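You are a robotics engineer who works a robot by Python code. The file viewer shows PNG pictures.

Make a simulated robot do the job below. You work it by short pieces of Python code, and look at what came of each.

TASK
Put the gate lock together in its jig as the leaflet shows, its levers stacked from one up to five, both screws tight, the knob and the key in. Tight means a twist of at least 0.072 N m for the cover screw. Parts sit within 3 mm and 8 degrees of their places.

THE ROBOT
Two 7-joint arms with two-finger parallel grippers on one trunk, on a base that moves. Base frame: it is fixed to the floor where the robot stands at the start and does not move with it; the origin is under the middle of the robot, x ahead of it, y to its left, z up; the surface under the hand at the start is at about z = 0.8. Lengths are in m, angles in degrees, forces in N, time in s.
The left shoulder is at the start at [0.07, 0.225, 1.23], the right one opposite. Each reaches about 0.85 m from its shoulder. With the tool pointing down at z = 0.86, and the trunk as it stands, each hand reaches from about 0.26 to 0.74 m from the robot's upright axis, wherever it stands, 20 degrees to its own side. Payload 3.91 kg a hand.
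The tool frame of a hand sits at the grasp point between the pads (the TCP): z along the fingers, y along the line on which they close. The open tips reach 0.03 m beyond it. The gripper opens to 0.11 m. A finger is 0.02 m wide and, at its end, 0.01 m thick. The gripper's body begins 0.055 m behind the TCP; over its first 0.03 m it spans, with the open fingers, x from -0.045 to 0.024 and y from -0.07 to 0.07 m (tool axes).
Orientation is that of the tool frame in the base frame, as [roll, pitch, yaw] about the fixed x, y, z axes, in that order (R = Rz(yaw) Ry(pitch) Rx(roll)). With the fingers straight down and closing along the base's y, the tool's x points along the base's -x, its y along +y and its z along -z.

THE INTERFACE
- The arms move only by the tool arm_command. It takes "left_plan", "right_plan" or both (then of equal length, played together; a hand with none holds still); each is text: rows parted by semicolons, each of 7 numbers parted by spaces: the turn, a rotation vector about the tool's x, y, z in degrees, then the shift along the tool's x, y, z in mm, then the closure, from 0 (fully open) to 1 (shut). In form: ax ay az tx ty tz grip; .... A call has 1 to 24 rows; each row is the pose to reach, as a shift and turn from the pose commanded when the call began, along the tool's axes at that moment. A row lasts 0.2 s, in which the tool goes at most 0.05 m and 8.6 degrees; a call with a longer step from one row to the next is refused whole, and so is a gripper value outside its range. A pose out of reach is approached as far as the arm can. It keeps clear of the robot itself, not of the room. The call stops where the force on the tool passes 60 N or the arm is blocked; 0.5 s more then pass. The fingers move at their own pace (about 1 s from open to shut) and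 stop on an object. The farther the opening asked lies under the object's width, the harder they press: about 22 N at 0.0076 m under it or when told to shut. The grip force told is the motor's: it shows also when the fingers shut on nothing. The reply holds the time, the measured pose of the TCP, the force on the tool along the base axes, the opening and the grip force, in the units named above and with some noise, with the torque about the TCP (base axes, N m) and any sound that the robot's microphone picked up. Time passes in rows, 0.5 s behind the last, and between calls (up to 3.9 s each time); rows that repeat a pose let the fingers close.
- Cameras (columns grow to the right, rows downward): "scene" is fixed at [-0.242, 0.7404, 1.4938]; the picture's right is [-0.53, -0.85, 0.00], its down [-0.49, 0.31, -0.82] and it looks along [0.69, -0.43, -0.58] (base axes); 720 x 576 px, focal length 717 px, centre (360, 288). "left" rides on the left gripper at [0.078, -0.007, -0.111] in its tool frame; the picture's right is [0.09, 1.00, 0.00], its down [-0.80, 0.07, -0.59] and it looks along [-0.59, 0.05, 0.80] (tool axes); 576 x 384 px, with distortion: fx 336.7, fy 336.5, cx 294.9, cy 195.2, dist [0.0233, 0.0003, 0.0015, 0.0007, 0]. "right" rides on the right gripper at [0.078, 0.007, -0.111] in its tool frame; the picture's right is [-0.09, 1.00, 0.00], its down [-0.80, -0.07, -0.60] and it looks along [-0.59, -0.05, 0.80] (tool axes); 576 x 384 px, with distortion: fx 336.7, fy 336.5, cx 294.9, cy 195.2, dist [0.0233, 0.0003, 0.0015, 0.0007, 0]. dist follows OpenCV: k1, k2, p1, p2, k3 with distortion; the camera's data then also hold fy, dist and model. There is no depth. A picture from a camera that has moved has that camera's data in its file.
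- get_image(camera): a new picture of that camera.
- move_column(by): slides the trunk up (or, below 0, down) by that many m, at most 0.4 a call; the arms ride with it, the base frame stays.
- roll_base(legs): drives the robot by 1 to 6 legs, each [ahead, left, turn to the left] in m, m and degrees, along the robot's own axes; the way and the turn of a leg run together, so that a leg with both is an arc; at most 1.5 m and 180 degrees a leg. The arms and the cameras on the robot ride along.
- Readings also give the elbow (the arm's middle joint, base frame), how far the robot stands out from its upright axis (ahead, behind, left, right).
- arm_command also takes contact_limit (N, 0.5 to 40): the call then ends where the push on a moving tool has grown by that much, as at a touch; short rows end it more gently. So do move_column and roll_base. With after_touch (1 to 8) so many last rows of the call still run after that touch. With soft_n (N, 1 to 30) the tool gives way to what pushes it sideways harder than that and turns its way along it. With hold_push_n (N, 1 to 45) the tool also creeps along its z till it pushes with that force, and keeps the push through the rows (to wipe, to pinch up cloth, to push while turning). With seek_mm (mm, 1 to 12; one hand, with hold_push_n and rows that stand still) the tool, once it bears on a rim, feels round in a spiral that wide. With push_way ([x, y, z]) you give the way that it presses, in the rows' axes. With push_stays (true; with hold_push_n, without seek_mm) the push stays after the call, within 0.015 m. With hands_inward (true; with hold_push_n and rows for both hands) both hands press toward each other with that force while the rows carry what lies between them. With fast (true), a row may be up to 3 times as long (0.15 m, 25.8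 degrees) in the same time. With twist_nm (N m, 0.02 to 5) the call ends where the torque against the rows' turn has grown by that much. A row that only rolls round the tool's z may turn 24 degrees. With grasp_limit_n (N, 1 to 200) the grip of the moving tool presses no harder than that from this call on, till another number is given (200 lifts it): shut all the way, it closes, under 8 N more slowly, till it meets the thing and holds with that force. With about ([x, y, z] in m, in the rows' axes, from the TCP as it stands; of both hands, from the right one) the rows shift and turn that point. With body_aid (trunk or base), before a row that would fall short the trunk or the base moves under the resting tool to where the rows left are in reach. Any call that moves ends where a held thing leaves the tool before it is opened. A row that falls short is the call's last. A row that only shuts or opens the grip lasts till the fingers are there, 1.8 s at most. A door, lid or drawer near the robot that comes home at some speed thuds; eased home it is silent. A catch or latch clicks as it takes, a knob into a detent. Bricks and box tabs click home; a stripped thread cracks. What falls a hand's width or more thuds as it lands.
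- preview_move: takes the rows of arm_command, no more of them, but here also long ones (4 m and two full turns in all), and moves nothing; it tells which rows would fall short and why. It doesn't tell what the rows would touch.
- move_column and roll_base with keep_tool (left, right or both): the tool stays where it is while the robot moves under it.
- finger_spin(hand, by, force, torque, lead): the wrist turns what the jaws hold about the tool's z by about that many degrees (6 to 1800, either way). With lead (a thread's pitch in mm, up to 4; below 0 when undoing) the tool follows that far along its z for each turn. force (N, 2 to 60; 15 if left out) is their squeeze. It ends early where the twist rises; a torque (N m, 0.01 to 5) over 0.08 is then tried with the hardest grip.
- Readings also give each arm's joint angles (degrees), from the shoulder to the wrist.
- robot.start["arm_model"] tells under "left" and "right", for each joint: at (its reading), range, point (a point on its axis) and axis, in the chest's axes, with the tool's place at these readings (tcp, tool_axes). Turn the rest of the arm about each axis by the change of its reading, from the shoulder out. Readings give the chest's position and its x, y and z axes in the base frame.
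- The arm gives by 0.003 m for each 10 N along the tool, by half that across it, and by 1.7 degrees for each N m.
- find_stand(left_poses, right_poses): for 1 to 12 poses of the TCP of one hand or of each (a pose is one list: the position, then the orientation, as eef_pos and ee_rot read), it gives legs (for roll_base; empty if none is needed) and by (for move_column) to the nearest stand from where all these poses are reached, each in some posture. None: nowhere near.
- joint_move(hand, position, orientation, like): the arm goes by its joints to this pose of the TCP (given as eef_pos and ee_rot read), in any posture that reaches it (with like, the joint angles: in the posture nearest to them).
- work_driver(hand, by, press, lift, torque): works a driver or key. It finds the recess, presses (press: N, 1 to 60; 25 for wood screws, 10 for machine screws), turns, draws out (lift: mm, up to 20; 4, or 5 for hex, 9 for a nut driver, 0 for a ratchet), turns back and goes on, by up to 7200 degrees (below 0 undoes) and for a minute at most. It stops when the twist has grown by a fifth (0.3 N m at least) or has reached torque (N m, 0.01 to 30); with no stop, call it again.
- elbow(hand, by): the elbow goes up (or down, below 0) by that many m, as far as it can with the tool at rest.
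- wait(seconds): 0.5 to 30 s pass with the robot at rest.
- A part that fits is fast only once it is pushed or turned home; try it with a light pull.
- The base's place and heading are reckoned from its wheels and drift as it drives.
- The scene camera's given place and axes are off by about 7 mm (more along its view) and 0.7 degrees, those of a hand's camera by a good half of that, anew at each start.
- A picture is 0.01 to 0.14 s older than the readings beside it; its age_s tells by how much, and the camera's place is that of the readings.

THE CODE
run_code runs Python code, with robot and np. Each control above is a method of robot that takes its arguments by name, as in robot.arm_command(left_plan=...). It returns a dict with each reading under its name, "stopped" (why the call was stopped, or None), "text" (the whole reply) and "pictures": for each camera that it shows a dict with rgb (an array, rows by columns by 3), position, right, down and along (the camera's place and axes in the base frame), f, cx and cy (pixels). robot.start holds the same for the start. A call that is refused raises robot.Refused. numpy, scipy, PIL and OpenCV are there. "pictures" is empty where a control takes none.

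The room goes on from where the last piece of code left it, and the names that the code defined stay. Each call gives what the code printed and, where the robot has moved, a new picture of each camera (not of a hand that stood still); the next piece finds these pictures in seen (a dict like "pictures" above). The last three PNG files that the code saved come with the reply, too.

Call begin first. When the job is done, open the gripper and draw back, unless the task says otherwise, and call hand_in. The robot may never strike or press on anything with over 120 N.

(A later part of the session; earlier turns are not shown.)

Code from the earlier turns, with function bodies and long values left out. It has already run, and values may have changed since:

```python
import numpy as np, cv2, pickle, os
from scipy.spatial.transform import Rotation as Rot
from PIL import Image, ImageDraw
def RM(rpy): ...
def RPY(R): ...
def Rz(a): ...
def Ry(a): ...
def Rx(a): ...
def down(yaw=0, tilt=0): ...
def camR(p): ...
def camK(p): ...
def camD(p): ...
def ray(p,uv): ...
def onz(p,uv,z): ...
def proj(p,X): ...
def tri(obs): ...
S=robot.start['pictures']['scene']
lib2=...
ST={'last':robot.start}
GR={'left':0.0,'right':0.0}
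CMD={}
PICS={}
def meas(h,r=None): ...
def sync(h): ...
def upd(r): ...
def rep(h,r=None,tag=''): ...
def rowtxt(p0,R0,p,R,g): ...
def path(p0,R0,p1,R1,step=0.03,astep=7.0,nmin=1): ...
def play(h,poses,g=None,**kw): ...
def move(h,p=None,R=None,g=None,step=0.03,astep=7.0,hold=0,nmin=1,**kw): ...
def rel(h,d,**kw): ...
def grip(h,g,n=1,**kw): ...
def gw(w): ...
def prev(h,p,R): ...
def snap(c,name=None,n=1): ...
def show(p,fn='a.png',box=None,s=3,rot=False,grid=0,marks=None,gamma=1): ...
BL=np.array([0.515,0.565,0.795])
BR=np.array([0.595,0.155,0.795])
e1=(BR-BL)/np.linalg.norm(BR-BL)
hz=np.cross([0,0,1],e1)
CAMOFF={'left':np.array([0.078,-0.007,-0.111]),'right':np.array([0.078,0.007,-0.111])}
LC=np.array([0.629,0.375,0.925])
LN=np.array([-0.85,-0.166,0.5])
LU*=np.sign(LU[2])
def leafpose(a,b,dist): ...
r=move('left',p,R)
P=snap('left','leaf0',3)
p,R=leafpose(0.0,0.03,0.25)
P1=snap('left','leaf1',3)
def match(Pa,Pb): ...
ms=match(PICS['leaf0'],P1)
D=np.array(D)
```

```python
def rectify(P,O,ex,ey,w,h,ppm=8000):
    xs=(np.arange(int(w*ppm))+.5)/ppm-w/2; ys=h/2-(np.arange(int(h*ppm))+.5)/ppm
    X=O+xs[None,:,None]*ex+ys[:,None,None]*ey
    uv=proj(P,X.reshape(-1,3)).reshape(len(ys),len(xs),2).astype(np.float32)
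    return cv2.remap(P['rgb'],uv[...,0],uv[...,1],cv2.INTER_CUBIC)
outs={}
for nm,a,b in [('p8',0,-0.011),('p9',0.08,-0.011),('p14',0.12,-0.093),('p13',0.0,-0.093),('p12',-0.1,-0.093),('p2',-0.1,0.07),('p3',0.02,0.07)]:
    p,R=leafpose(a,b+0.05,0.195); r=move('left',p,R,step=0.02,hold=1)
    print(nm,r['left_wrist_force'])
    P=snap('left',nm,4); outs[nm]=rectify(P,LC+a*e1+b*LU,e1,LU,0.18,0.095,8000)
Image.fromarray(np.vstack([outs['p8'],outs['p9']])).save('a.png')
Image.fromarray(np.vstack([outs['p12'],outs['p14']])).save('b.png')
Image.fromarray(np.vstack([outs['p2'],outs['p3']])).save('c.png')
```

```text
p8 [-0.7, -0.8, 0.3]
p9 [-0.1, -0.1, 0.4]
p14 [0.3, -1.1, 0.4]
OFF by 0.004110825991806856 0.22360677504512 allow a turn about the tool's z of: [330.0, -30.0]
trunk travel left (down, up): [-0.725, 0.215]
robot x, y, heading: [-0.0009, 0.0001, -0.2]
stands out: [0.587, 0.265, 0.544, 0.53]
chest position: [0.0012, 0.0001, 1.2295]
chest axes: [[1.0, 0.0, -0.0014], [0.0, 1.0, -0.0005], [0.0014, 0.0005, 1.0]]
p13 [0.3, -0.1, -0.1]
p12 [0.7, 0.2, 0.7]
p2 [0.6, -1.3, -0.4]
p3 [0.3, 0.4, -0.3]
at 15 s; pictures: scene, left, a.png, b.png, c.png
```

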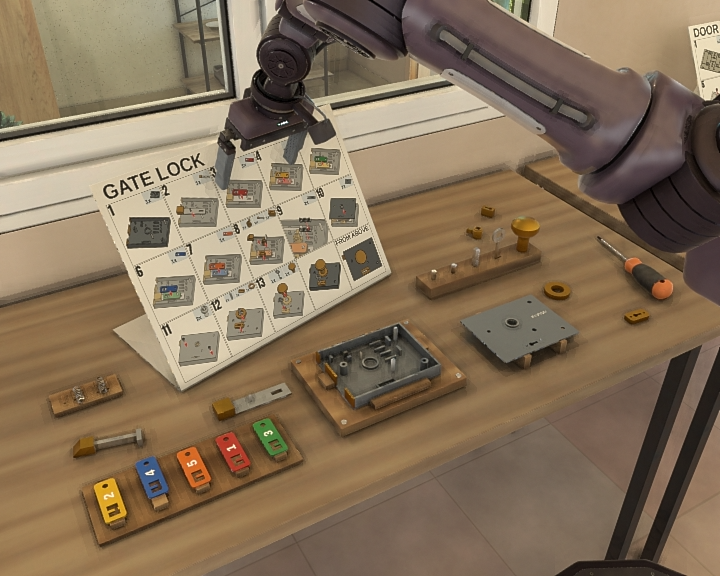

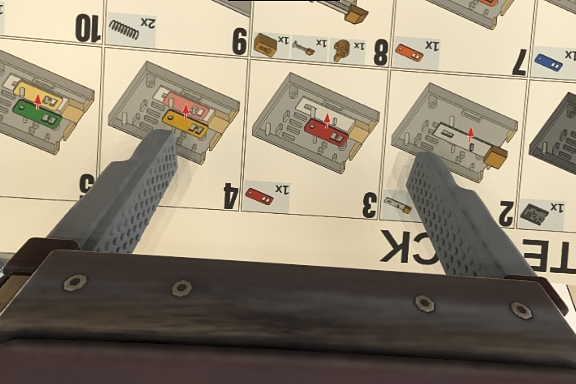

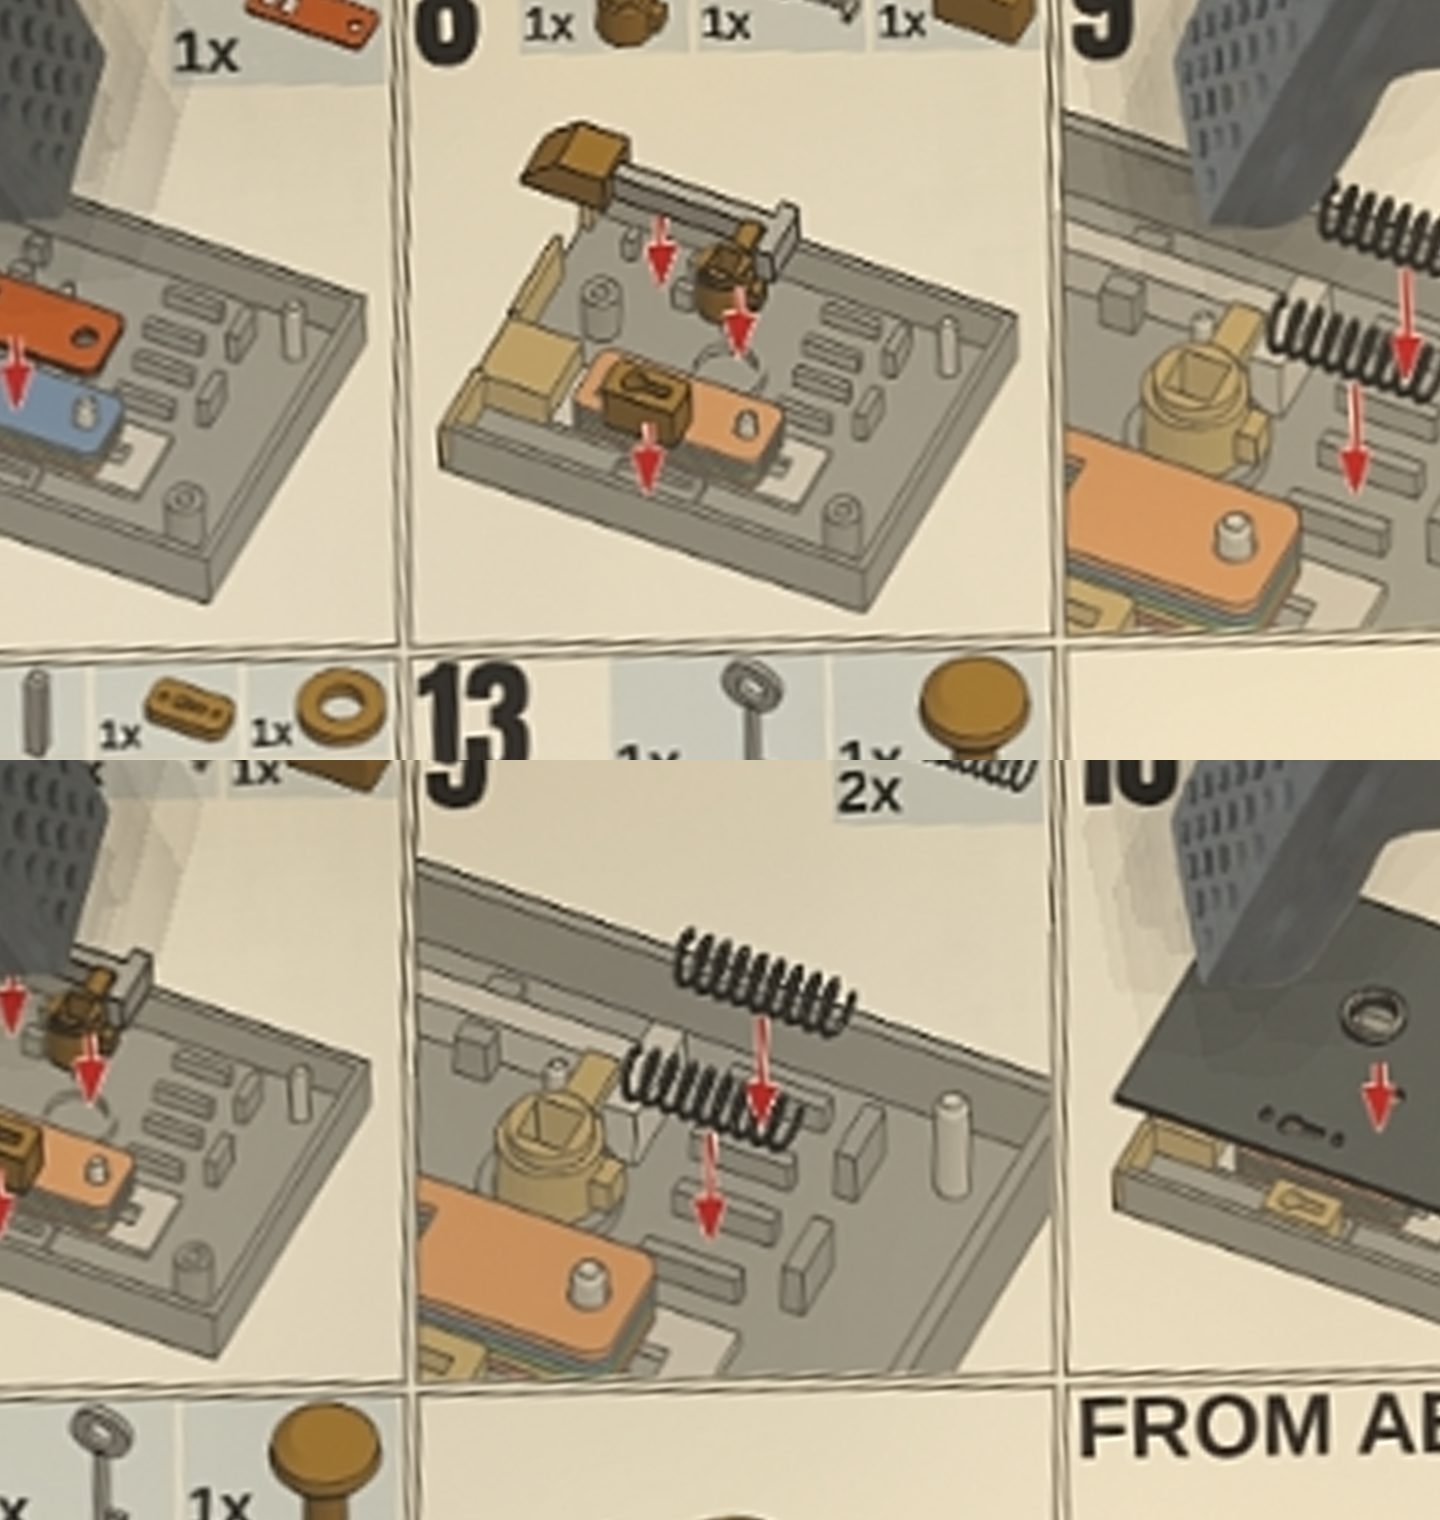

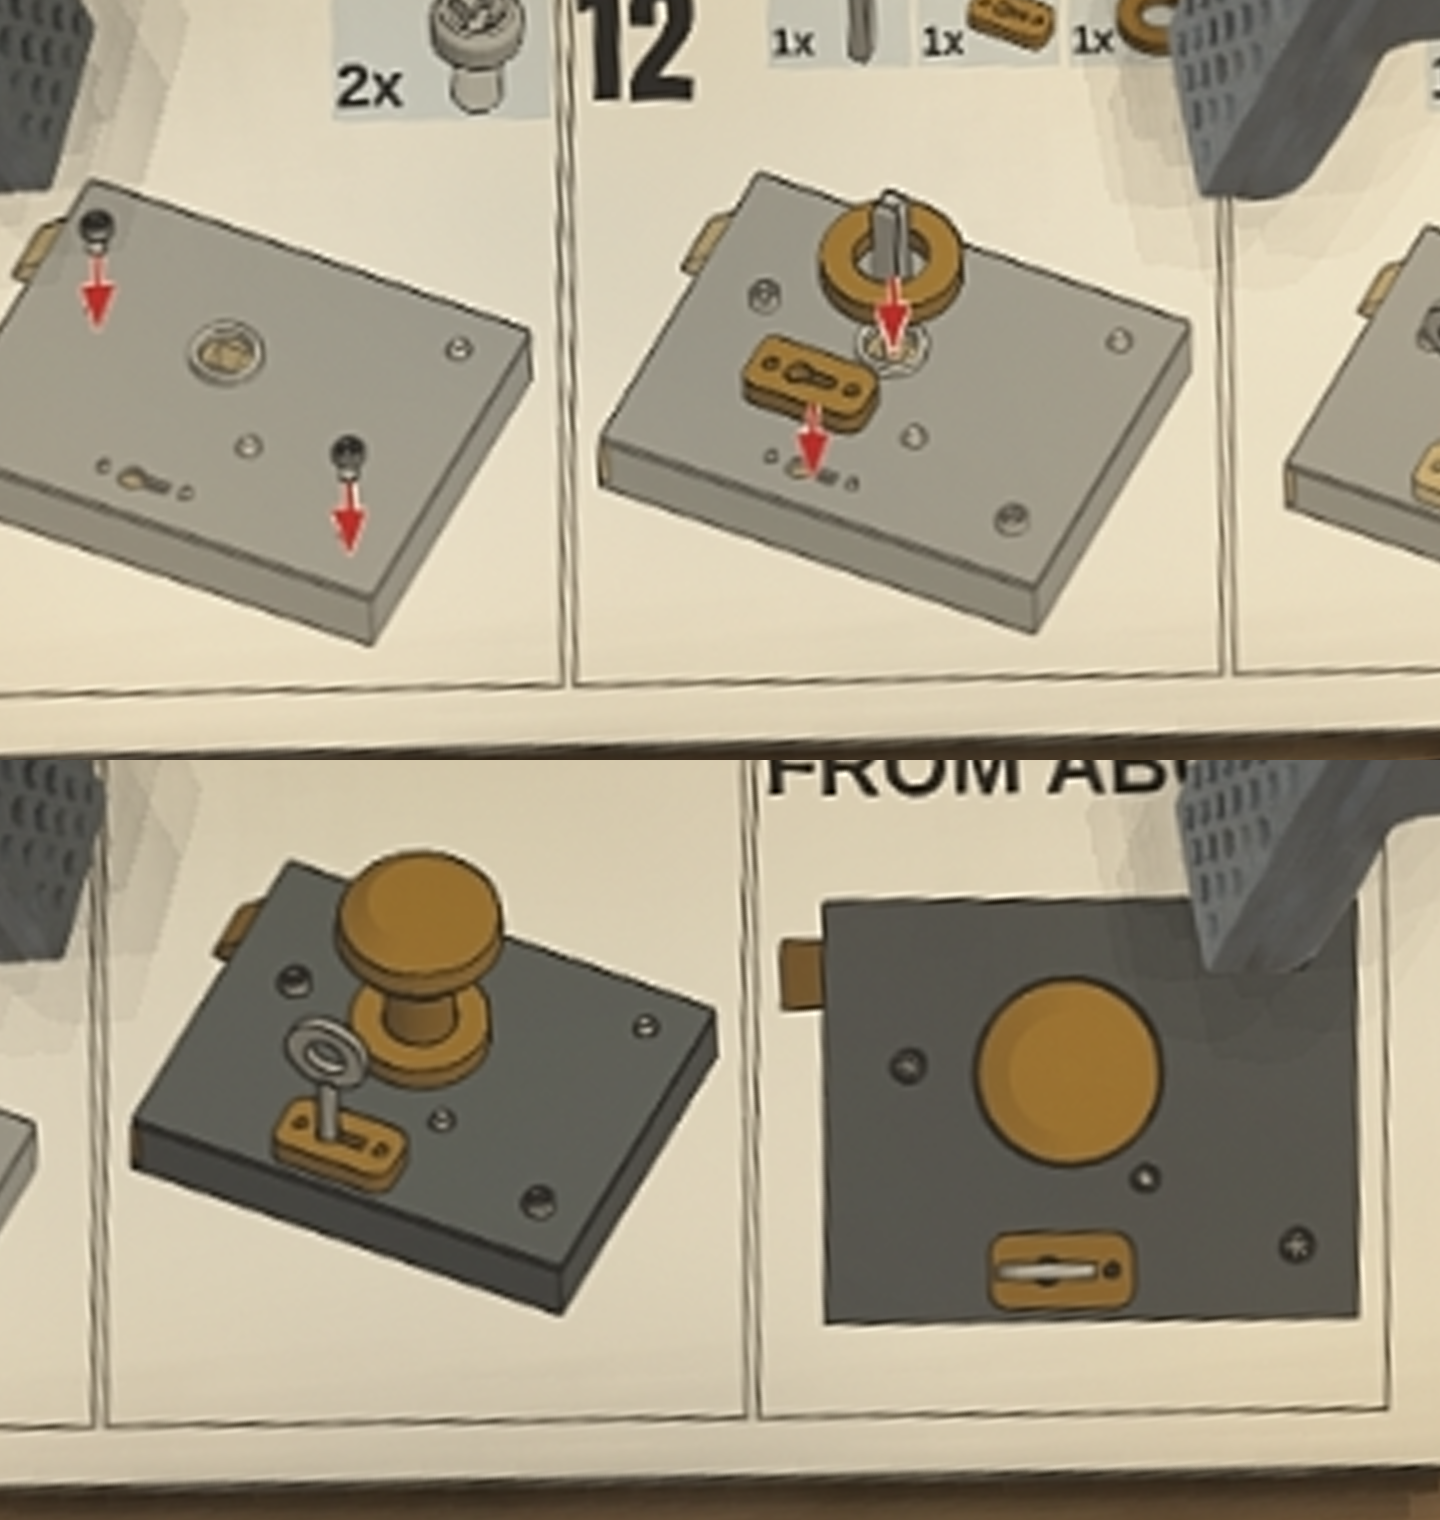

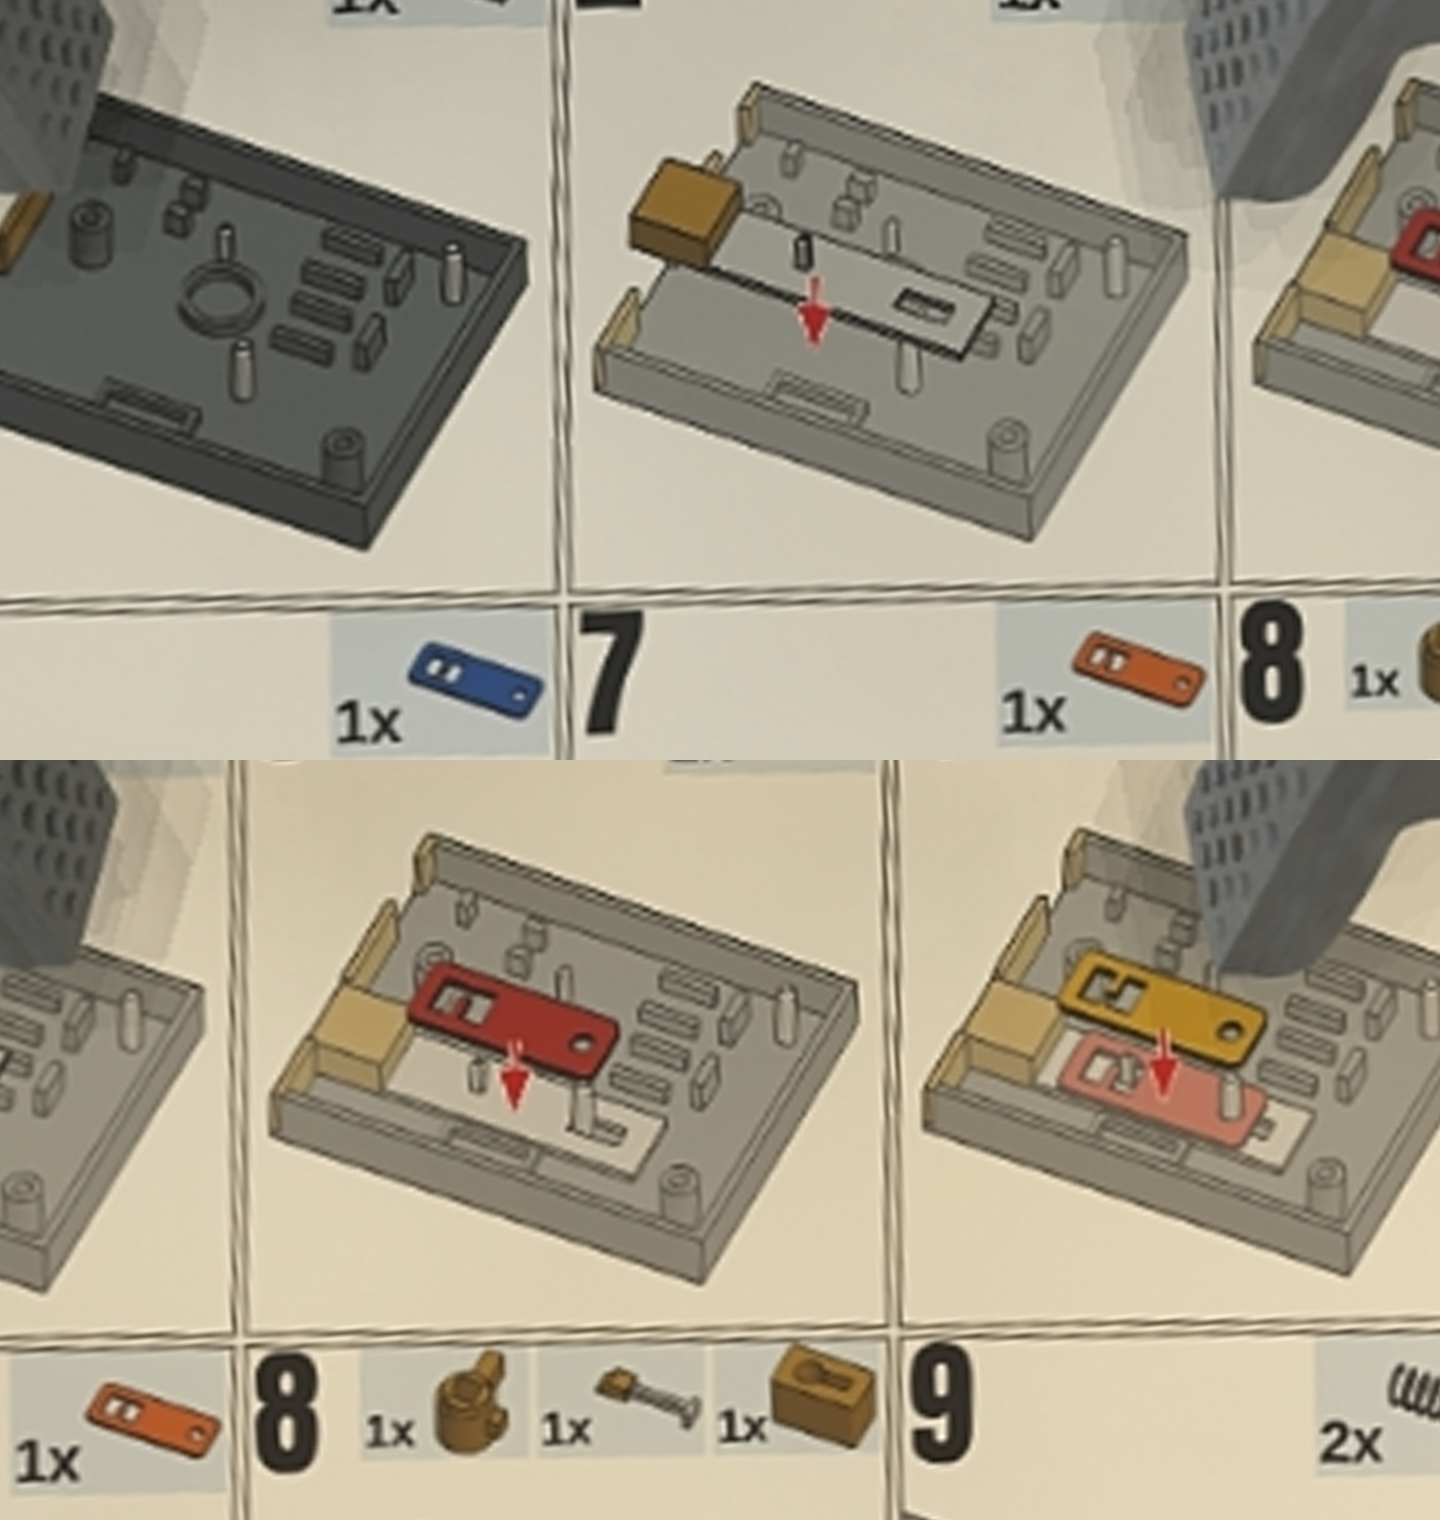

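```python
move('left',[0.42,0.40,1.08],down(0))
lib3=r'''
from scipy.optimize import least_squares
AM=robot.start['arm_model']
def fk(h,q):
    m=AM[h]; R=np.eye(3); t=np.zeros(3); el=None
    for i in range(7):
        a=np.array(m['axis'][i]); a=a/np.linalg.norm(a); p=np.array(m['point'][i])
        if i==3: el=R@p+t
        Ri=Rot.from_rotvec(a*np.radians(q[i]-m['at'][i])).as_matrix()
        t=R@(p-Ri@p)+t; R=R@Ri
    return R@np.array(m['tcp'])+t, R@np.array(m['tool_axes']).T, el
def ik(h,p,R,chest,q0=None):
    m=AM[h]; rg=np.array(m['range']); mid=rg.mean(1); half=(rg[:,1]-rg[:,0])/2
    q0=np.array(m['at'] if q0 is None else q0,float)
    def f(q):
        P,RR,el=fk(h,q)
        return np.r_[(P+chest-p)*1000,Rot.from_matrix(RR.T@R).as_rotvec(degrees=True)*3,0.5*((q-mid)/half)**3]
    s=least_squares(f,np.clip(q0,rg[:,0]+1,rg[:,1]-1),bounds=(rg[:,0],rg[:,1]),max_nfev=60)
    return s.x,np.linalg.norm(s.fun[:6]),fk(h,s.x)[2]+chest
'''
open('lib3.py','w').write(lib3); exec(lib3)
r=ST['last']; print(fk('left',r['left_joint angles'])[0]+r['chest position'], r['left_eef_pos'])
T=[('left','lev2',[0.36,0.71,0.84],0),('left','spr',[0.57,0.69,0.83],-90),('left','case',[0.39,0.32,0.84],-90),('left','caseH',[0.39,0.32,0.95],-90),('left','case0',[0.39,0.32,0.85],0),('right','case',[0.39,0.32,0.84],90),('right','case0',[0.39,0.32,0.84],0),('right','caseH',[0.39,0.32,1.03],0),('right','block',[0.68,-0.13,0.83],90),('right','esc',[0.29,-0.11,0.83],90),('right','drv',[0.35,-0.2,0.83],0),('right','cover',[0.35,0.09,0.85],90)]
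for ch in ([0.06,0.2,1.23],[0.08,0.18,1.15]):
    print(ch)
    for h,n,p,y in T:
        q0=np.array(AM[h]['at']); q0[6]=100-abs(y)
        q,e,el=ik(h,np.array(p),down(y),np.array(ch),q0); print(h,n,np.round(q),round(e,1),el)
print(robot.find_stand(left_poses=[list(p)+list(RPY(down(y))) for h,n,p,y in T if h=='left'],right_poses=[list(p)+list(RPY(down(y))) for h,n,p,y in T if h=='right']))
```

```text
OFF by 0.004337049688440294 0.34661146041827023 llow a turn about the tool's z of: [300.0, -50.0]
trunk travel left (down, up): [-0.725, 0.215]
robot x, y, heading: [-0.0009, 0.0001, -0.2]
stands out: [0.467, 0.265, 0.543, 0.53]
chest position: [0.0012, -0.0002, 1.2307]
chest axes: [[1.0, 0.0, -0.0012], [0.0, 1.0, -0.0002], [0.0012, 0.0002, 1.0]]
[0.4147 0.3984 1.0807] [0.4158, 0.3991, 1.0794]
[0.06, 0.2, 1.23]
left lev2 [  1. 104. -41. 106. -49.   4. 102.] 0.0 [0.1423 0.7188 1.2906]
left spr [-66. 145.  -3.  76. -12.  31.  49.] 9.4 [0.3591 0.5996 1.3109]
left case [-66. 147.  35. 128. -38.  -6.  82.] 34.9 [0.3706 0.5783 1.32  ]
left caseH [-61. 147.  57. 132. -62.   7.  94.] 0.0 [0.3624 0.5741 1.3451]
left case0 [-66. 147.  37. 128. -40.  -5. 172.] 30.2 [0.3707 0.5779 1.3204]
right case [-66. 147.  46. 131. -23.  -3.  88.] 181.9 [ 0.3711 -0.1767  1.3227]
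right case0 [-66. 147.  45. 131. -21.  -4. 172.] 182.5 [ 0.3711 -0.1769  1.3223]
right caseH [-66. 147.  73. 127. -44.  12. 172.] 133.5 [ 0.3702 -0.1728  1.331 ]
right block [-66. 147.  19.  81. -23.  20.  54.] 64.0 [ 0.3692 -0.1833  1.3163]
right esc [ 10.  91. -48. 136. -61. -26.  39.] 0.0 [ 0.1437 -0.3255  1.2204]
right drv [ -4.  97. -31. 121. -56. -11. 116.] 0.0 [ 0.1475 -0.3245  1.2538]
right cover [-66. 147.  37. 135. -39.  -9.  87.] 35.4 [ 0.3708 -0.1787  1.3202]
[0.08, 0.18, 1.15]
left lev2 [ 16. 117. -50. 112. -52.  13. 101.] 0.0 [0.1264 0.6786 1.2715]
left spr [-55. 130.  12.  78. -45.  31.  25.] 0.0 [0.3201 0.6314 1.2472]
left case [-61. 146.  49. 135. -57.   1.  93.] 0.0 [0.381  0.5586 1.2621]
left caseH [-40. 141.  55. 141. -61.  23.  96.] 0.0 [0.3158 0.5788 1.3287]
left case0 [-66. 136.  55. 135. -62.   2. 172.] 18.8 [0.3605 0.6013 1.2318]
right case [-66. 147.  58. 133. -30.   0.  96.] 161.6 [ 0.391  -0.1945  1.2462]
right case0 [-66. 147.  54. 133. -26.  -2. 172.] 165.9 [ 0.3911 -0.1952  1.2451]
right caseH [-66. 147.  87. 125. -52.  21. 172.] 146.4 [ 0.3887 -0.1921  1.2555]
right block [-66. 147.  33.  77. -45.  27.  47.] 21.4 [ 0.3905 -0.1997  1.2392]
right esc [-46.  84.  28. 144. -84. -12.  50.] 23.2 [ 0.1458 -0.3448  1.1221]
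right drv [  8. 112. -35. 135. -56.  -1. 126.] 0.0 [ 0.1501 -0.3271  1.2546]
right cover [-66. 147.  59. 141. -59.  -1. 102.] 18.0 [ 0.391  -0.1945  1.2464]
{'stopped': None, 'text': 'legs: [[0.075, 0.375, 0.0], [0.0, 0.0, 15.0]]\nby: 0.0', 'legs': [[0.075, 0.375, 0.0], [0.0, 0.0, 15.0]], 'by': 0.0, 'pictures': {}}
at 17 s; pictures: scene, left
```

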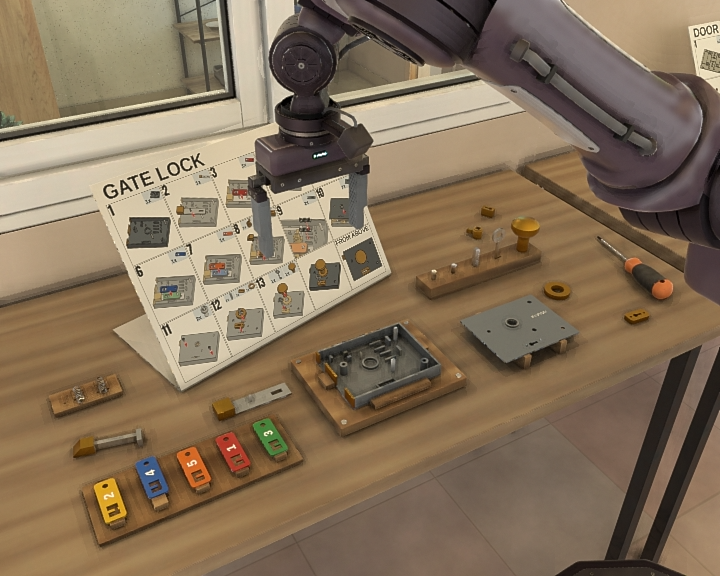

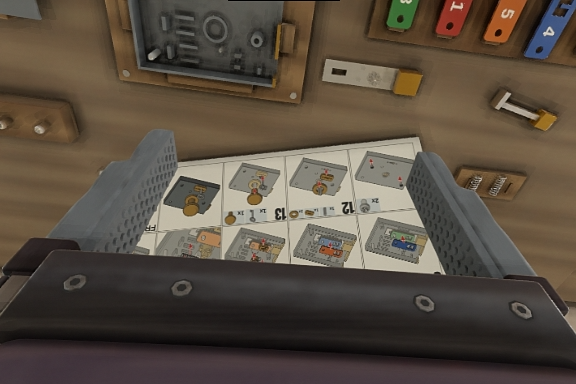

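```python
for i in range(4):
    r=upd(robot.wait(seconds=0.5)); print(r['left_eef_pos'],r['left_ee_rot'],r['chest position'],r['left_wrist_force'],CMD['left'][0])
for i in range(3):
    r=robot.get_image(camera='left'); p=r['pictures']['left']; print(list(r.keys())[:30] if i==0 else '',p['position'],p['along'],p['right'], r.get('left_eef_pos'), r.get('left_ee_rot'))
def ikm(h,p,R,chest):
    best=None
    for q0 in ([10,60,-40,100,-40,-20,60],[0,100,-30,110,-50,0,100],[30,30,-60,90,0,-50,0]):
        q,e,el=ik(h,p,R,chest,q0)
        rg=np.array(AM[h]['range']); mg=np.min(np.minimum(q-rg[:,0],rg[:,1]-q))
        if best is None or (e-mg*0.01)<best[3]: best=(q,e,el,e-mg*0.01)
    return best[:3]
for ch in ([0.03,0.25,1.23],[0.06,0.28,1.30]):
    print(ch)
    for h,n,p,y in T:
        q,e,el=ikm(h,np.array(p),down(y),np.array(ch)); print(h,n,np.round(q),round(e,1),el)
```

```text
[0.4161, 0.3991, 1.0794] [-179.9, 0.1, 179.8] [0.0014, -0.0003, 1.2307] [0.0, -0.1, -0.4] [0.42 0.4  1.08]
[0.4163, 0.3991, 1.0794] [-179.9, 0.1, 179.8] [0.0014, -0.0003, 1.2307] [0.0, 0.0, 0.2] [0.42 0.4  1.08]
[0.4163, 0.3991, 1.0794] [-179.9, 0.1, 179.8] [0.0014, -0.0003, 1.2307] [-0.3, 0.2, 0.3] [0.42 0.4  1.08]
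[0.4163, 0.3991, 1.0794] [-179.9, 0.1, 179.8] [0.0014, -0.0003, 1.2307] [0.2, 0.6, -0.6] [0.42 0.4  1.08]
['stopped', 'text', 'taken', 'pictures'] [0.3385 0.3925 1.1922] [ 0.5959  0.0472 -0.8017] [-0.0835  0.9965 -0.0034] None None
 [0.3385 0.3925 1.1922] [ 0.5959  0.0472 -0.8017] [-0.0835  0.9965 -0.0034] None None
 [0.3385 0.3925 1.1922] [ 0.5959  0.0472 -0.8017] [-0.0835  0.9965 -0.0034] None None
[0.03, 0.25, 1.23]
left lev2 [-19.  99. -13. 108. -56.  -1. 108.] 0.0 [0.1314 0.7714 1.2649]
left spr [ 77.  51. -96.  57. -72.   2.   7.] 0.0 [0.2978 0.6948 1.1825]
left case [  87.   25. -112.  111.  -69.  -11.   84.] 0.0 [0.3769 0.5861 1.2077]
left caseH [ 111.   25. -115.  122.  -67.    8.   94.] 0.0 [0.3625 0.5848 1.3222]
left case0 [  -2.    9.  -35.  117.   18. -112.   19.] 0.0 [0.1071 0.5102 0.9312]
right case [  87.   -2. -111.   92.  -69.   -4.   93.] 0.0 [0.397  0.0533 1.2066]
right case0 [  10.   -3.  -52.   99.   20. -109.   33.] 0.0 [0.1651 0.0581 0.9381]
right caseH [107.   2. -96.  93. -84.  23. 172.] 38.3 [0.387  0.0364 1.3137]
right block [ 56.  18.   4.  25. -41. -80. -66.] 0.0 [ 0.3467 -0.0698  1.0884]
right esc [ -4.  97. -34. 129. -55. -17.  32.] 0.0 [ 0.1166 -0.2745  1.2536]
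right drv [-12.  96. -21. 110. -57.  -5. 108.] 0.0 [ 0.1216 -0.2745  1.2493]
right cover [  87.   46. -113.  126.  -70.  -16.   78.] 0.0 [ 0.3201 -0.1777  1.2112]
[0.06, 0.28, 1.3]
left lev2 [ 18.  87. -57. 107. -53. -13. 105.] 0.0 [0.1485 0.8035 1.2737]
left spr [ 61.  51. -82.  60. -68.  -8.   7.] 0.0 [0.3083 0.7255 1.2033]
left case [ -6.   9. -41. 109.  20. -98. -68.] 0.0 [0.1104 0.5404 1.0016]
left caseH [ 101.   16. -119.  119.  -62.   -2.   99.] 0.0 [0.4177 0.5714 1.3476]
left case0 [  -6.   10.  -42.  110.   22. -100.   22.] 0.0 [0.1148 0.5433 1.0018]
right case [  1.   2. -51.  99.  17. -98. -56.] 0.0 [0.1478 0.0581 0.9994]
right case0 [ -0.   2. -48.  99.   8. -98.  40.] 0.0 [0.142  0.0608 0.9991]
right caseH [   2.   -2.  -45.  124.    0. -115.   45.] 38.6 [0.1533 0.0798 1.0008]
right block [ 49.  19.   6.  24. -30. -74. -80.] 0.0 [ 0.3554 -0.0457  1.1296]
right esc [  6.  93. -59. 120. -41. -20.  19.] 0.0 [ 0.139  -0.2459  1.3   ]
right drv [ 11.  90. -53. 101. -48.  -8.  98.] 0.0 [ 0.1431 -0.2454  1.2866]
right cover [ 51.  56. -89. 121. -73. -34.  60.] 0.0 [ 0.2743 -0.1813  1.1835]
at 19 s; pictures: scene
```

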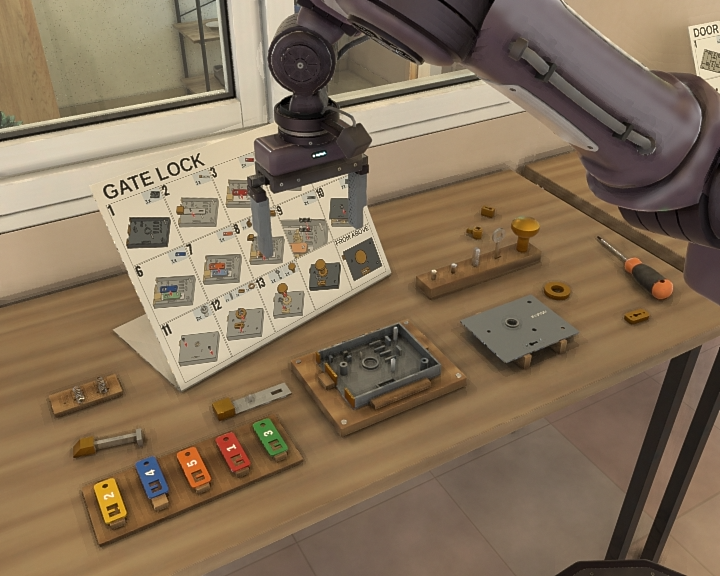

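```python
lib2b=r'''
def move(h,p=None,R=None,g=None,step=0.03,astep=7.0,hold=0,nmin=1,fix=0,**kw):
    sync(h); p0,R0=CMD[h]
    p=p0 if p is None else np.array(p,float); R=R0 if R is None else R
    ps=path(p0,R0,p,R,step,astep,nmin); ps+= [ps[-1]]*hold
    r=play(h,ps,g,**kw)
    for i in range(fix+1):
        pm,Rm=meas(h)
        e=np.linalg.norm(pm-p); a=np.degrees(Rot.from_matrix(Rm.T@R).magnitude())
        if r['stopped'] or i==fix or e>0.006 or (e<0.00016 and a<0.13): break
        sync(h); r=play(h,[(p,R)]*2)
    if r['stopped'] and 'contact_limit' not in kw: print('STOPPED',r['stopped'])
    if not r['stopped'] and (e>0.004 or a>2): print('OFF by',round(e,4),round(a,2), r[h+'_joint angles'], extra(r))
    sync(h)
    return r
def extra(r):
    ks=('clock','left_','right_','trunk travel','robot x','stands out','chest ','left joints','right joints')
    return [l for l in r['text'].split('\n') if not l.startswith(ks)]
def rel(h,d,**kw): return move(h,meas(h)[0]+np.array(d,float),**kw)
def grip(h,g,n=1,**kw):
    sync(h); return play(h,[CMD[h]]*n,g,**kw)
def snap(c,name=None,n=1,settle=True):
    if settle: upd(robot.wait(seconds=0.5))
    acc=None
    for i in range(n):
        r=robot.get_image(camera=c); p=dict(r['pictures'][c])
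        acc=p['rgb'].astype(np.float32) if acc is None else acc+p['rgb']
    p['rgb']=np.clip(acc/n+0.5,0,255).astype(np.uint8)
    if c!='scene':
        p['hand']=c; p['tool']=meas(c); p['w']=ST['last'][c+'_grip_width']; p['q']=ST['last'][c+'_joint angles']
    p['base']=ST['last']['robot x, y, heading']
    if name:
        PICS[name]=p
        os.makedirs('keep',exist_ok=True); pickle.dump(p,open('keep/%s.pk'%name,'wb'))
    return p
def lookpose(h,X,yaw,tilt=0,dist=0.2,uv=(295,110),roll=0):
    R=down(yaw,tilt)@Rx(roll)
    sg=1 if h=='left' else -1
    C=np.array([[0.087*sg,0.996,0],[-0.8025,0.07*sg,-0.5925],[-0.590,0.052*sg,0.8055]]).T
    d=C@np.array([(uv[0]-294.9)/336.7,(uv[1]-195.2)/336.5,1]); d/=np.linalg.norm(d)
    return np.array(X)-R@(CAMOFF[h]+d*dist),R
'''
open('lib2b.py','w').write(lib2b); exec(lib2b)
r=upd(robot.roll_base(legs=[[0,0.12,0]])); print(r['text'])
p,R=lookpose('left',[0.39,0.32,0.81],0,15,0.25); print(p,prev('left',p,R)); sync('left')
move('left',p,R); P=snap('left','c0',3); show(P,'a.png',s=2.5,rot=True); rep('left')
```

```text
clock: 20.5
left_eef_pos: [0.4169, 0.52, 1.0799]
left_ee_rot: [-179.9, 0.1, 179.8]
left_wrist_force: [0.9, 0.2, 0.5]
left_torque: [0.03, -0.02, -0.02]
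left_grip_width: 0.1102
left_grip_force: 0.2
left_joint angles: [-13.7, 126.8, 11.2, 110.2, -70.7, 31.2, 123.7]
left_elbow: [0.1328, 0.5819, 1.4054]
right_eef_pos: [0.3408, -0.1794, 1.1631]
right_ee_rot: [-179.9, -0.1, -180.0]
right_wrist_force: [0.7, 0.0, 0.3]
right_torque: [-0.03, -0.02, -0.02]
right_grip_width: 0.11
right_grip_force: 0.1
right_joint angles: [2.2, 129.9, 23.2, 128.4, -79.1, 45.4, 140.7]
right_elbow: [0.0806, -0.3297, 1.4288]
trunk travel left (down, up): [-0.725, 0.215]
robot x, y, heading: [0.0014, 0.1213, 0.2]
stands out: [0.468, 0.265, 0.543, 0.529]
chest position: [0.0019, 0.1206, 1.2307]
chest axes: [[1.0, -0.0006, -0.0014], [0.0006, 1.0, -0.001], [0.0014, 0.001, 1.0]]
[0.406  0.3186 0.9306] every row is in reach
 left pos [0.405, 0.3172, 0.9315] rot [179.9, -14.8, 179.8] F [0.8, 0.3, 1.1] T [0.02, 0.0, 0.01] w 0.1102 gf 0.1 stop None {}
at 23 s; pictures: scene, right, left, a.png
```

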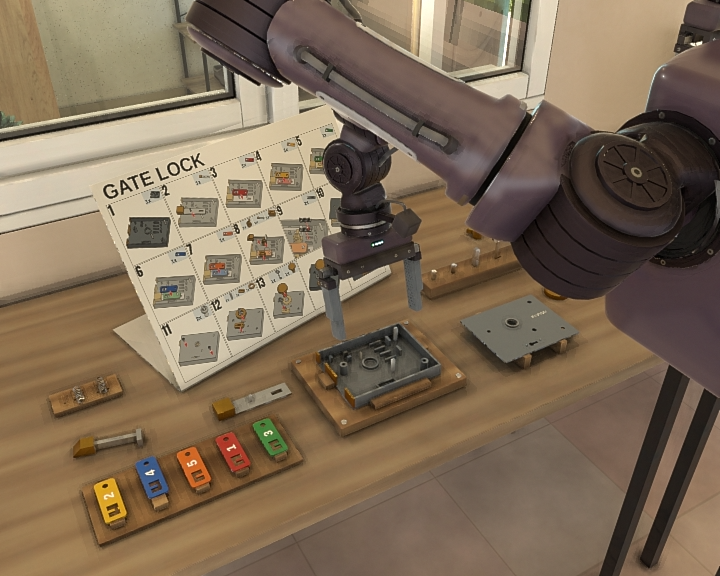

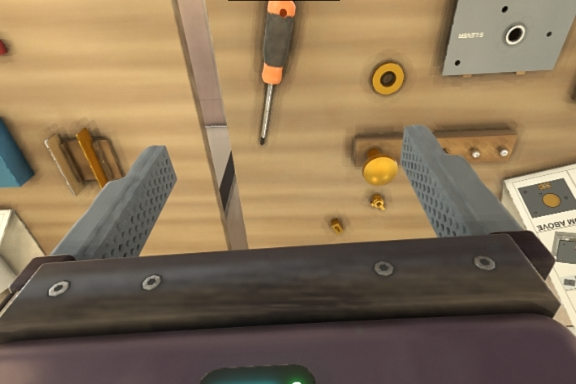

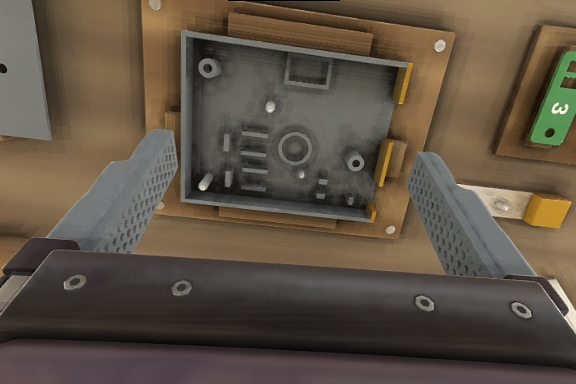

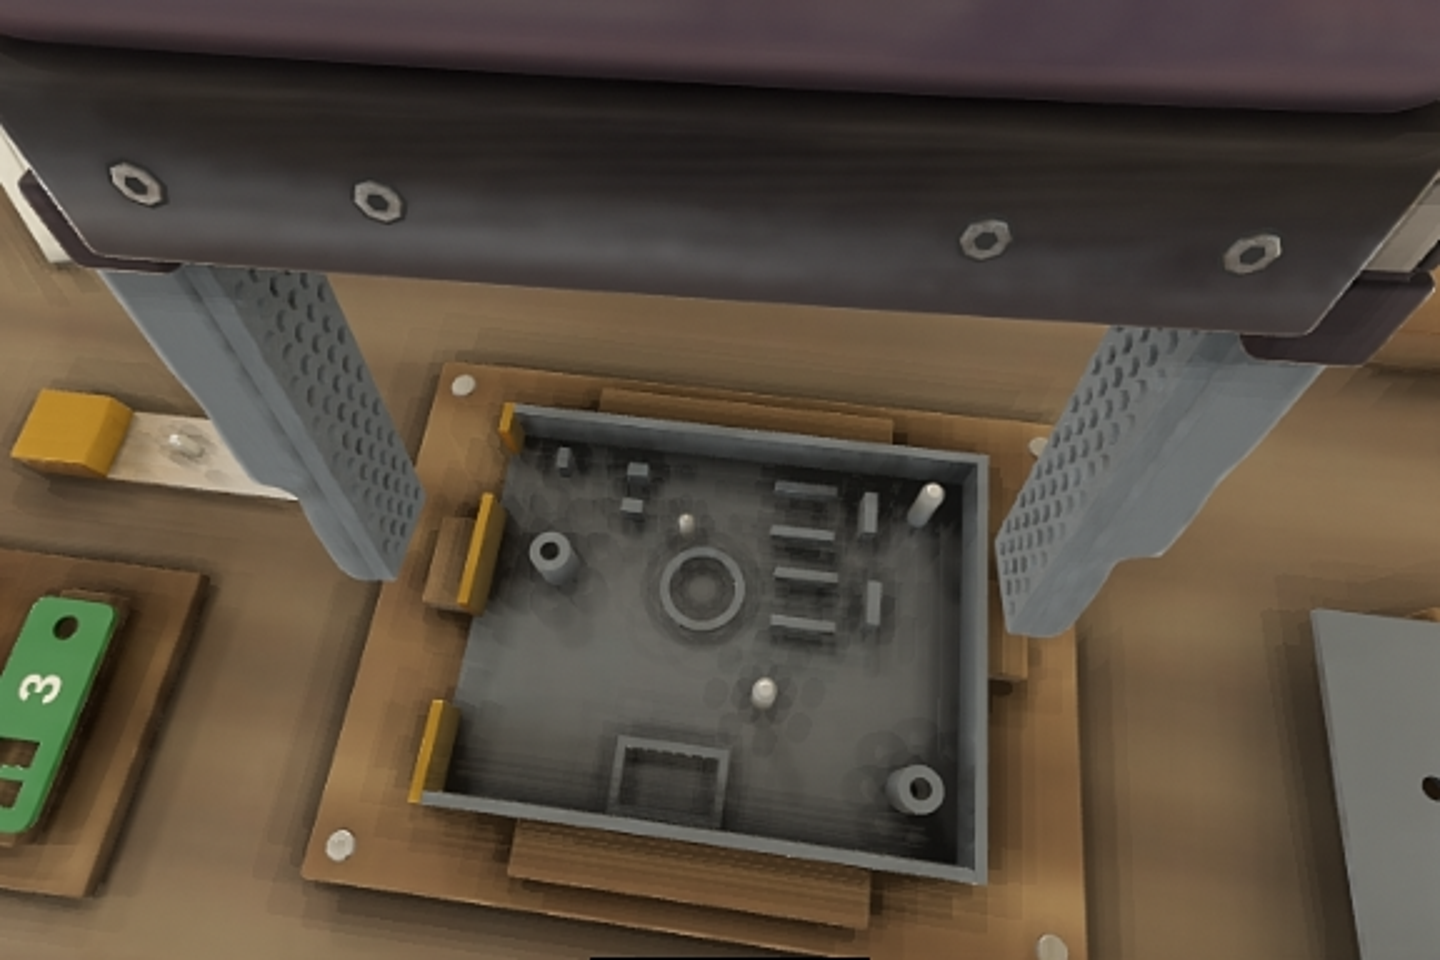

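```python
import time
CC=np.array([0.39,0.32,0.81])
views=[(0,0,0.23,0),(20,20,0.22,0),(0,25,0.21,15),(-45,15,0.21,0),(-90,0,0.22,0),(-90,25,0.21,0),(-90,10,0.22,-18),(-135,15,0.21,0),(-180,0,0.22,0),(-180,20,0.21,0),(-230,10,0.22,0),(-270,10,0.22,0)]
t0=time.time()
for i,(y,t,d,ro) in enumerate(views):
    p,R=lookpose('left',CC,y,t,d,(295,120),ro)
    tip=min((p+R@np.array([sx*0.01,sy*0.065,0.03]))[2] for sx in(-1,1) for sy in (-1,1))
    if tip<0.86: p=p+[0,0,0.86-tip]
    sync('left'); tx=prev('left',p,R)
    if 'every row is in reach' not in tx: print(i,tx); continue
    move('left',p,R,astep=8); P=snap('left','c%d'%(i+1),2); print(i,p,round(tip,3),P['q'],ST['last']['left_elbow'],ST['last']['chest position'])
print(time.time()-t0)
def sheet(names,fn,cols=3,h=270,s=0.85):
    ims=[cv2.resize(PICS[n]['rgb'][:h],None,fx=s,fy=s,interpolation=cv2.INTER_AREA) for n in names if n in PICS]
    while len(ims)%cols: ims.append(ims[0]*0)
    Image.fromarray(np.vstack([np.hstack(ims[i:i+cols]) for i in range(0,len(ims),cols)])).save(fn)
sheet(['c%d'%i for i in range(1,13)],'a.png')
```

```text
0 [0.3758 0.3188 0.9096] 0.88 [-58.5, 138.8, 39.8, 124.8, -54.2, 4.3, 165.1] [0.2788, 0.5328, 1.3383] [0.0022, 0.1198, 1.23]
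1 [0.4104 0.3265 0.8984] 0.867 [-66.8, 143.3, 41.9, 102.6, -56.8, 30.9, 170.1] [0.3043, 0.5145, 1.3132] [0.0023, 0.1198, 1.23]
2 [0.4176 0.3405 0.9057] 0.838 [-66.1, 141.5, 37.5, 96.8, -53.4, 43.1, 147.0] [0.2976, 0.5201, 1.3103] [0.0024, 0.1199, 1.23]
3 left hand would fall short: row 1 (row 1: joint 1, 2 at its end (1 is at the shoulder); short by 0.025 m and 33.0 degrees; another posture of the arm reaches the last pose; with body_aid the robot looks for a place from which the rows are in reach)
4 [0.3891 0.3302 0.9004] 0.87 [-56.3, 141.4, 34.3, 122.3, -49.3, 6.0, 72.9] [0.2771, 0.5232, 1.3465] [0.0022, 0.1199, 1.2297]
5 left hand would fall short: row 1 (row 1: joint 1, 2 at its end (1 is at the shoulder); short by 0.025 m and 15.0 degrees; another posture of the arm reaches the last pose; with body_aid the robot looks for a place from which the rows are in reach)
6 [0.3612 0.3151 0.9096] 0.847 [-63.8, 146.6, 44.0, 135.8, -64.1, -22.6, 93.2] [0.3074, 0.4984, 1.331] [0.002, 0.1212, 1.2311]
7 left hand would fall short: row 1 (row 1: joint 1, 2 at its end (1 is at the shoulder); short by 0.006 m and 8.0 degrees; another posture of the arm reaches the last pose; with body_aid the robot looks for a place from which the rows are in reach)
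8 [0.4002 0.3209 0.9004] 0.87 [-57.2, 144.1, 35.1, 120.3, -48.6, 6.9, -16.0] [0.2879, 0.5097, 1.3483] [0.0023, 0.1201, 1.2297]
9 [0.368  0.3205 0.8916] 0.857 [-57.5, 140.1, 30.2, 136.1, -43.0, -26.1, -10.8] [0.2776, 0.5303, 1.3409] [0.0022, 0.12, 1.2297]
10 [0.387  0.3249 0.9008] 0.87 [-51.3, 135.9, 25.9, 127.7, -37.3, -1.3, -70.9] [0.255, 0.5448, 1.3556] [0.0011, 0.1208, 1.2307]
11 [0.3909 0.3257 0.9008] 0.87 [-51.4, 138.5, 25.1, 122.8, -36.1, 9.8, -111.3] [0.2619, 0.5357, 1.3579] [0.0016, 0.1202, 1.23]
24.943376064300537
at 42 s; pictures: scene, left, a.png
```

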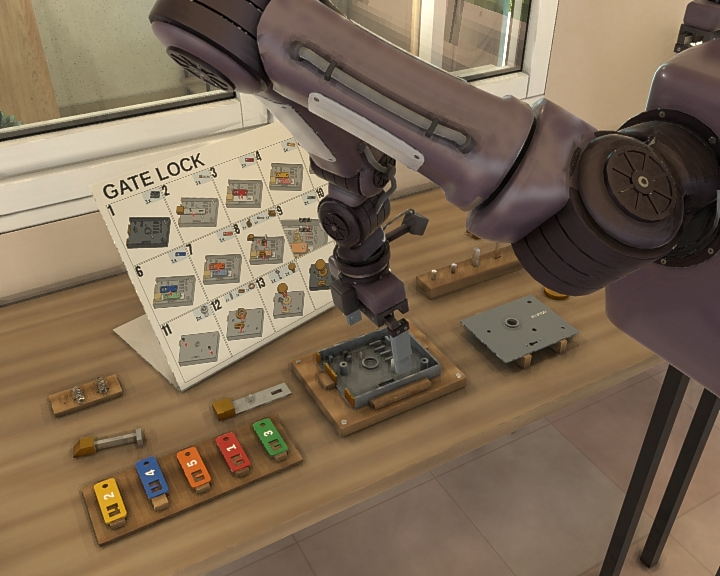

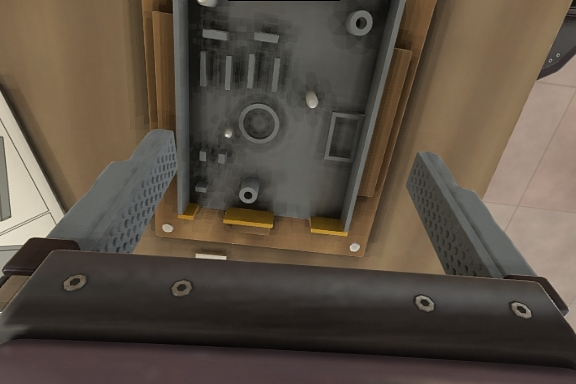

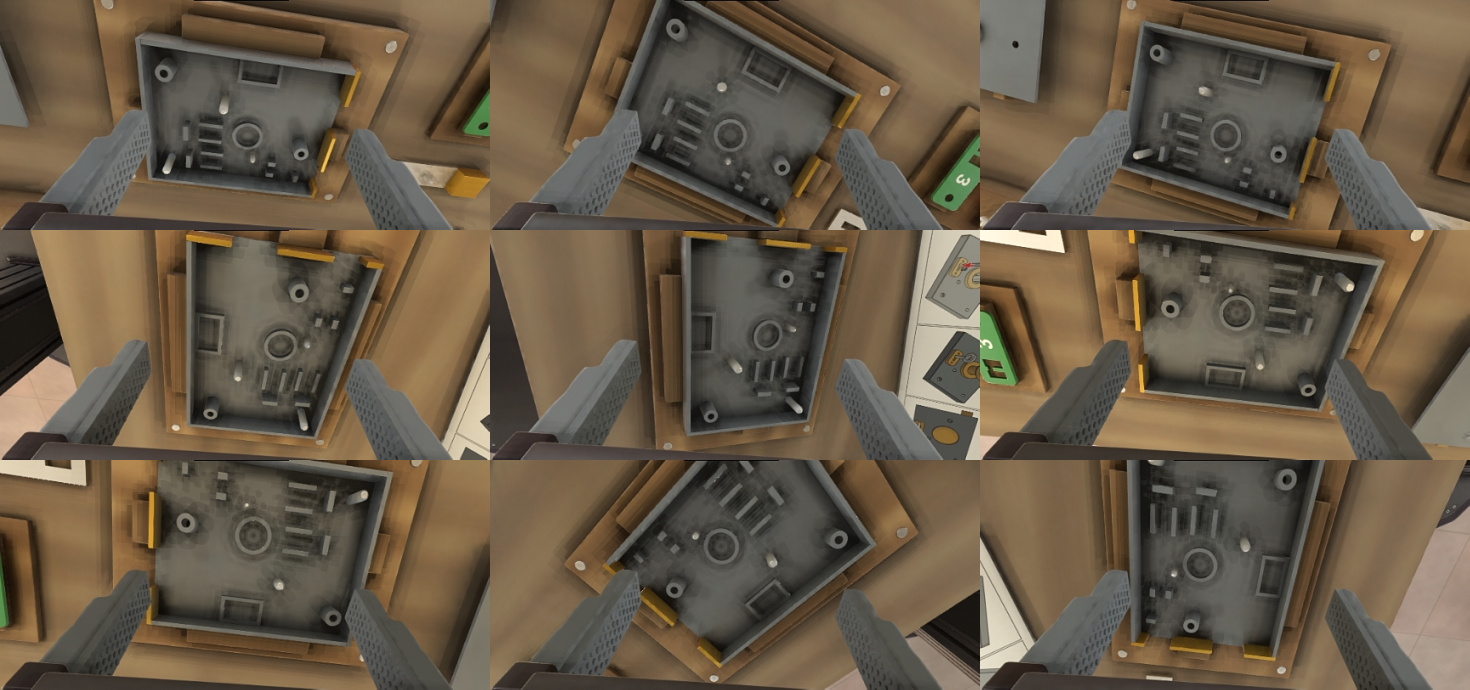

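```python
rel('left',[0,0,0.1])
def yawof(h):
    R=meas(h)[1]; return np.degrees(np.arctan2(-R[0,1],R[1,1]))
move('left',[0.39,0.40,1.02],down(-180),astep=8); move('left',[0.39,0.50,1.02],down(-90),astep=8)
r=ST['last']; print(r['left_joint angles'],r['left_elbow'])
ch=np.array(r['chest position'])
for p in ([0.39,0.5,1.02],[0.39,0.32,0.85],[0.39,0.32,0.95],[0.36,0.71,0.85],[0.46,0.52,0.83]):
  for q0 in ([10,60,-40,100,-40,-20,20],[70,40,-90,110,-60,-20,60]):
    q,e,el=ik('left',np.array(p),down(-90),ch,q0); print(p,np.round(q),round(e,1),el)
```

```text
[-16.5, 118.0, 11.0, 118.4, -70.2, 19.7, 38.7] [0.1277, 0.6081, 1.3602]
[0.39, 0.5, 1.02] [-15. 126.   5. 119. -61.  24.  42.] 0.0 [0.1341 0.5872 1.3967]
[0.39, 0.5, 1.02] [ 149.   73. -147.  116.  -84.   14.   36.] 2.1 [0.136  0.6284 1.3067]
[0.39, 0.32, 0.85] [  88.   50. -112.  114.  -69.  -10.   63.] 0.0 [0.2778 0.5621 1.2167]
[0.39, 0.32, 0.85] [  92.   49. -116.  114.  -67.   -9.   64.] 0.0 [0.2816 0.5588 1.2278]
[0.39, 0.32, 0.95] [ 113.   49. -121.  123.  -71.    6.   70.] 0.0 [0.2649 0.5621 1.3033]
[0.39, 0.32, 0.95] [ 115.   49. -123.  123.  -70.    6.   71.] 0.0 [0.265  0.56   1.3094]
[0.36, 0.71, 0.85] [ 34.  87. -53.  78. -71.   1.  -9.] 0.0 [0.0984 0.6439 1.2094]
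[0.36, 0.71, 0.85] [ 54.  87. -75.  79. -69.   2.  -8.] 0.0 [0.1002 0.644  1.2147]
[0.46, 0.52, 0.83] [ 73.  66. -93.  87. -71.  -6.  20.] 0.0 [0.2056 0.6102 1.1877]
[0.46, 0.52, 0.83] [  82.   65. -105.   87.  -67.   -2.   22.] 0.0 [0.212  0.6091 1.205 ]
at 49 s; pictures: scene, left
```

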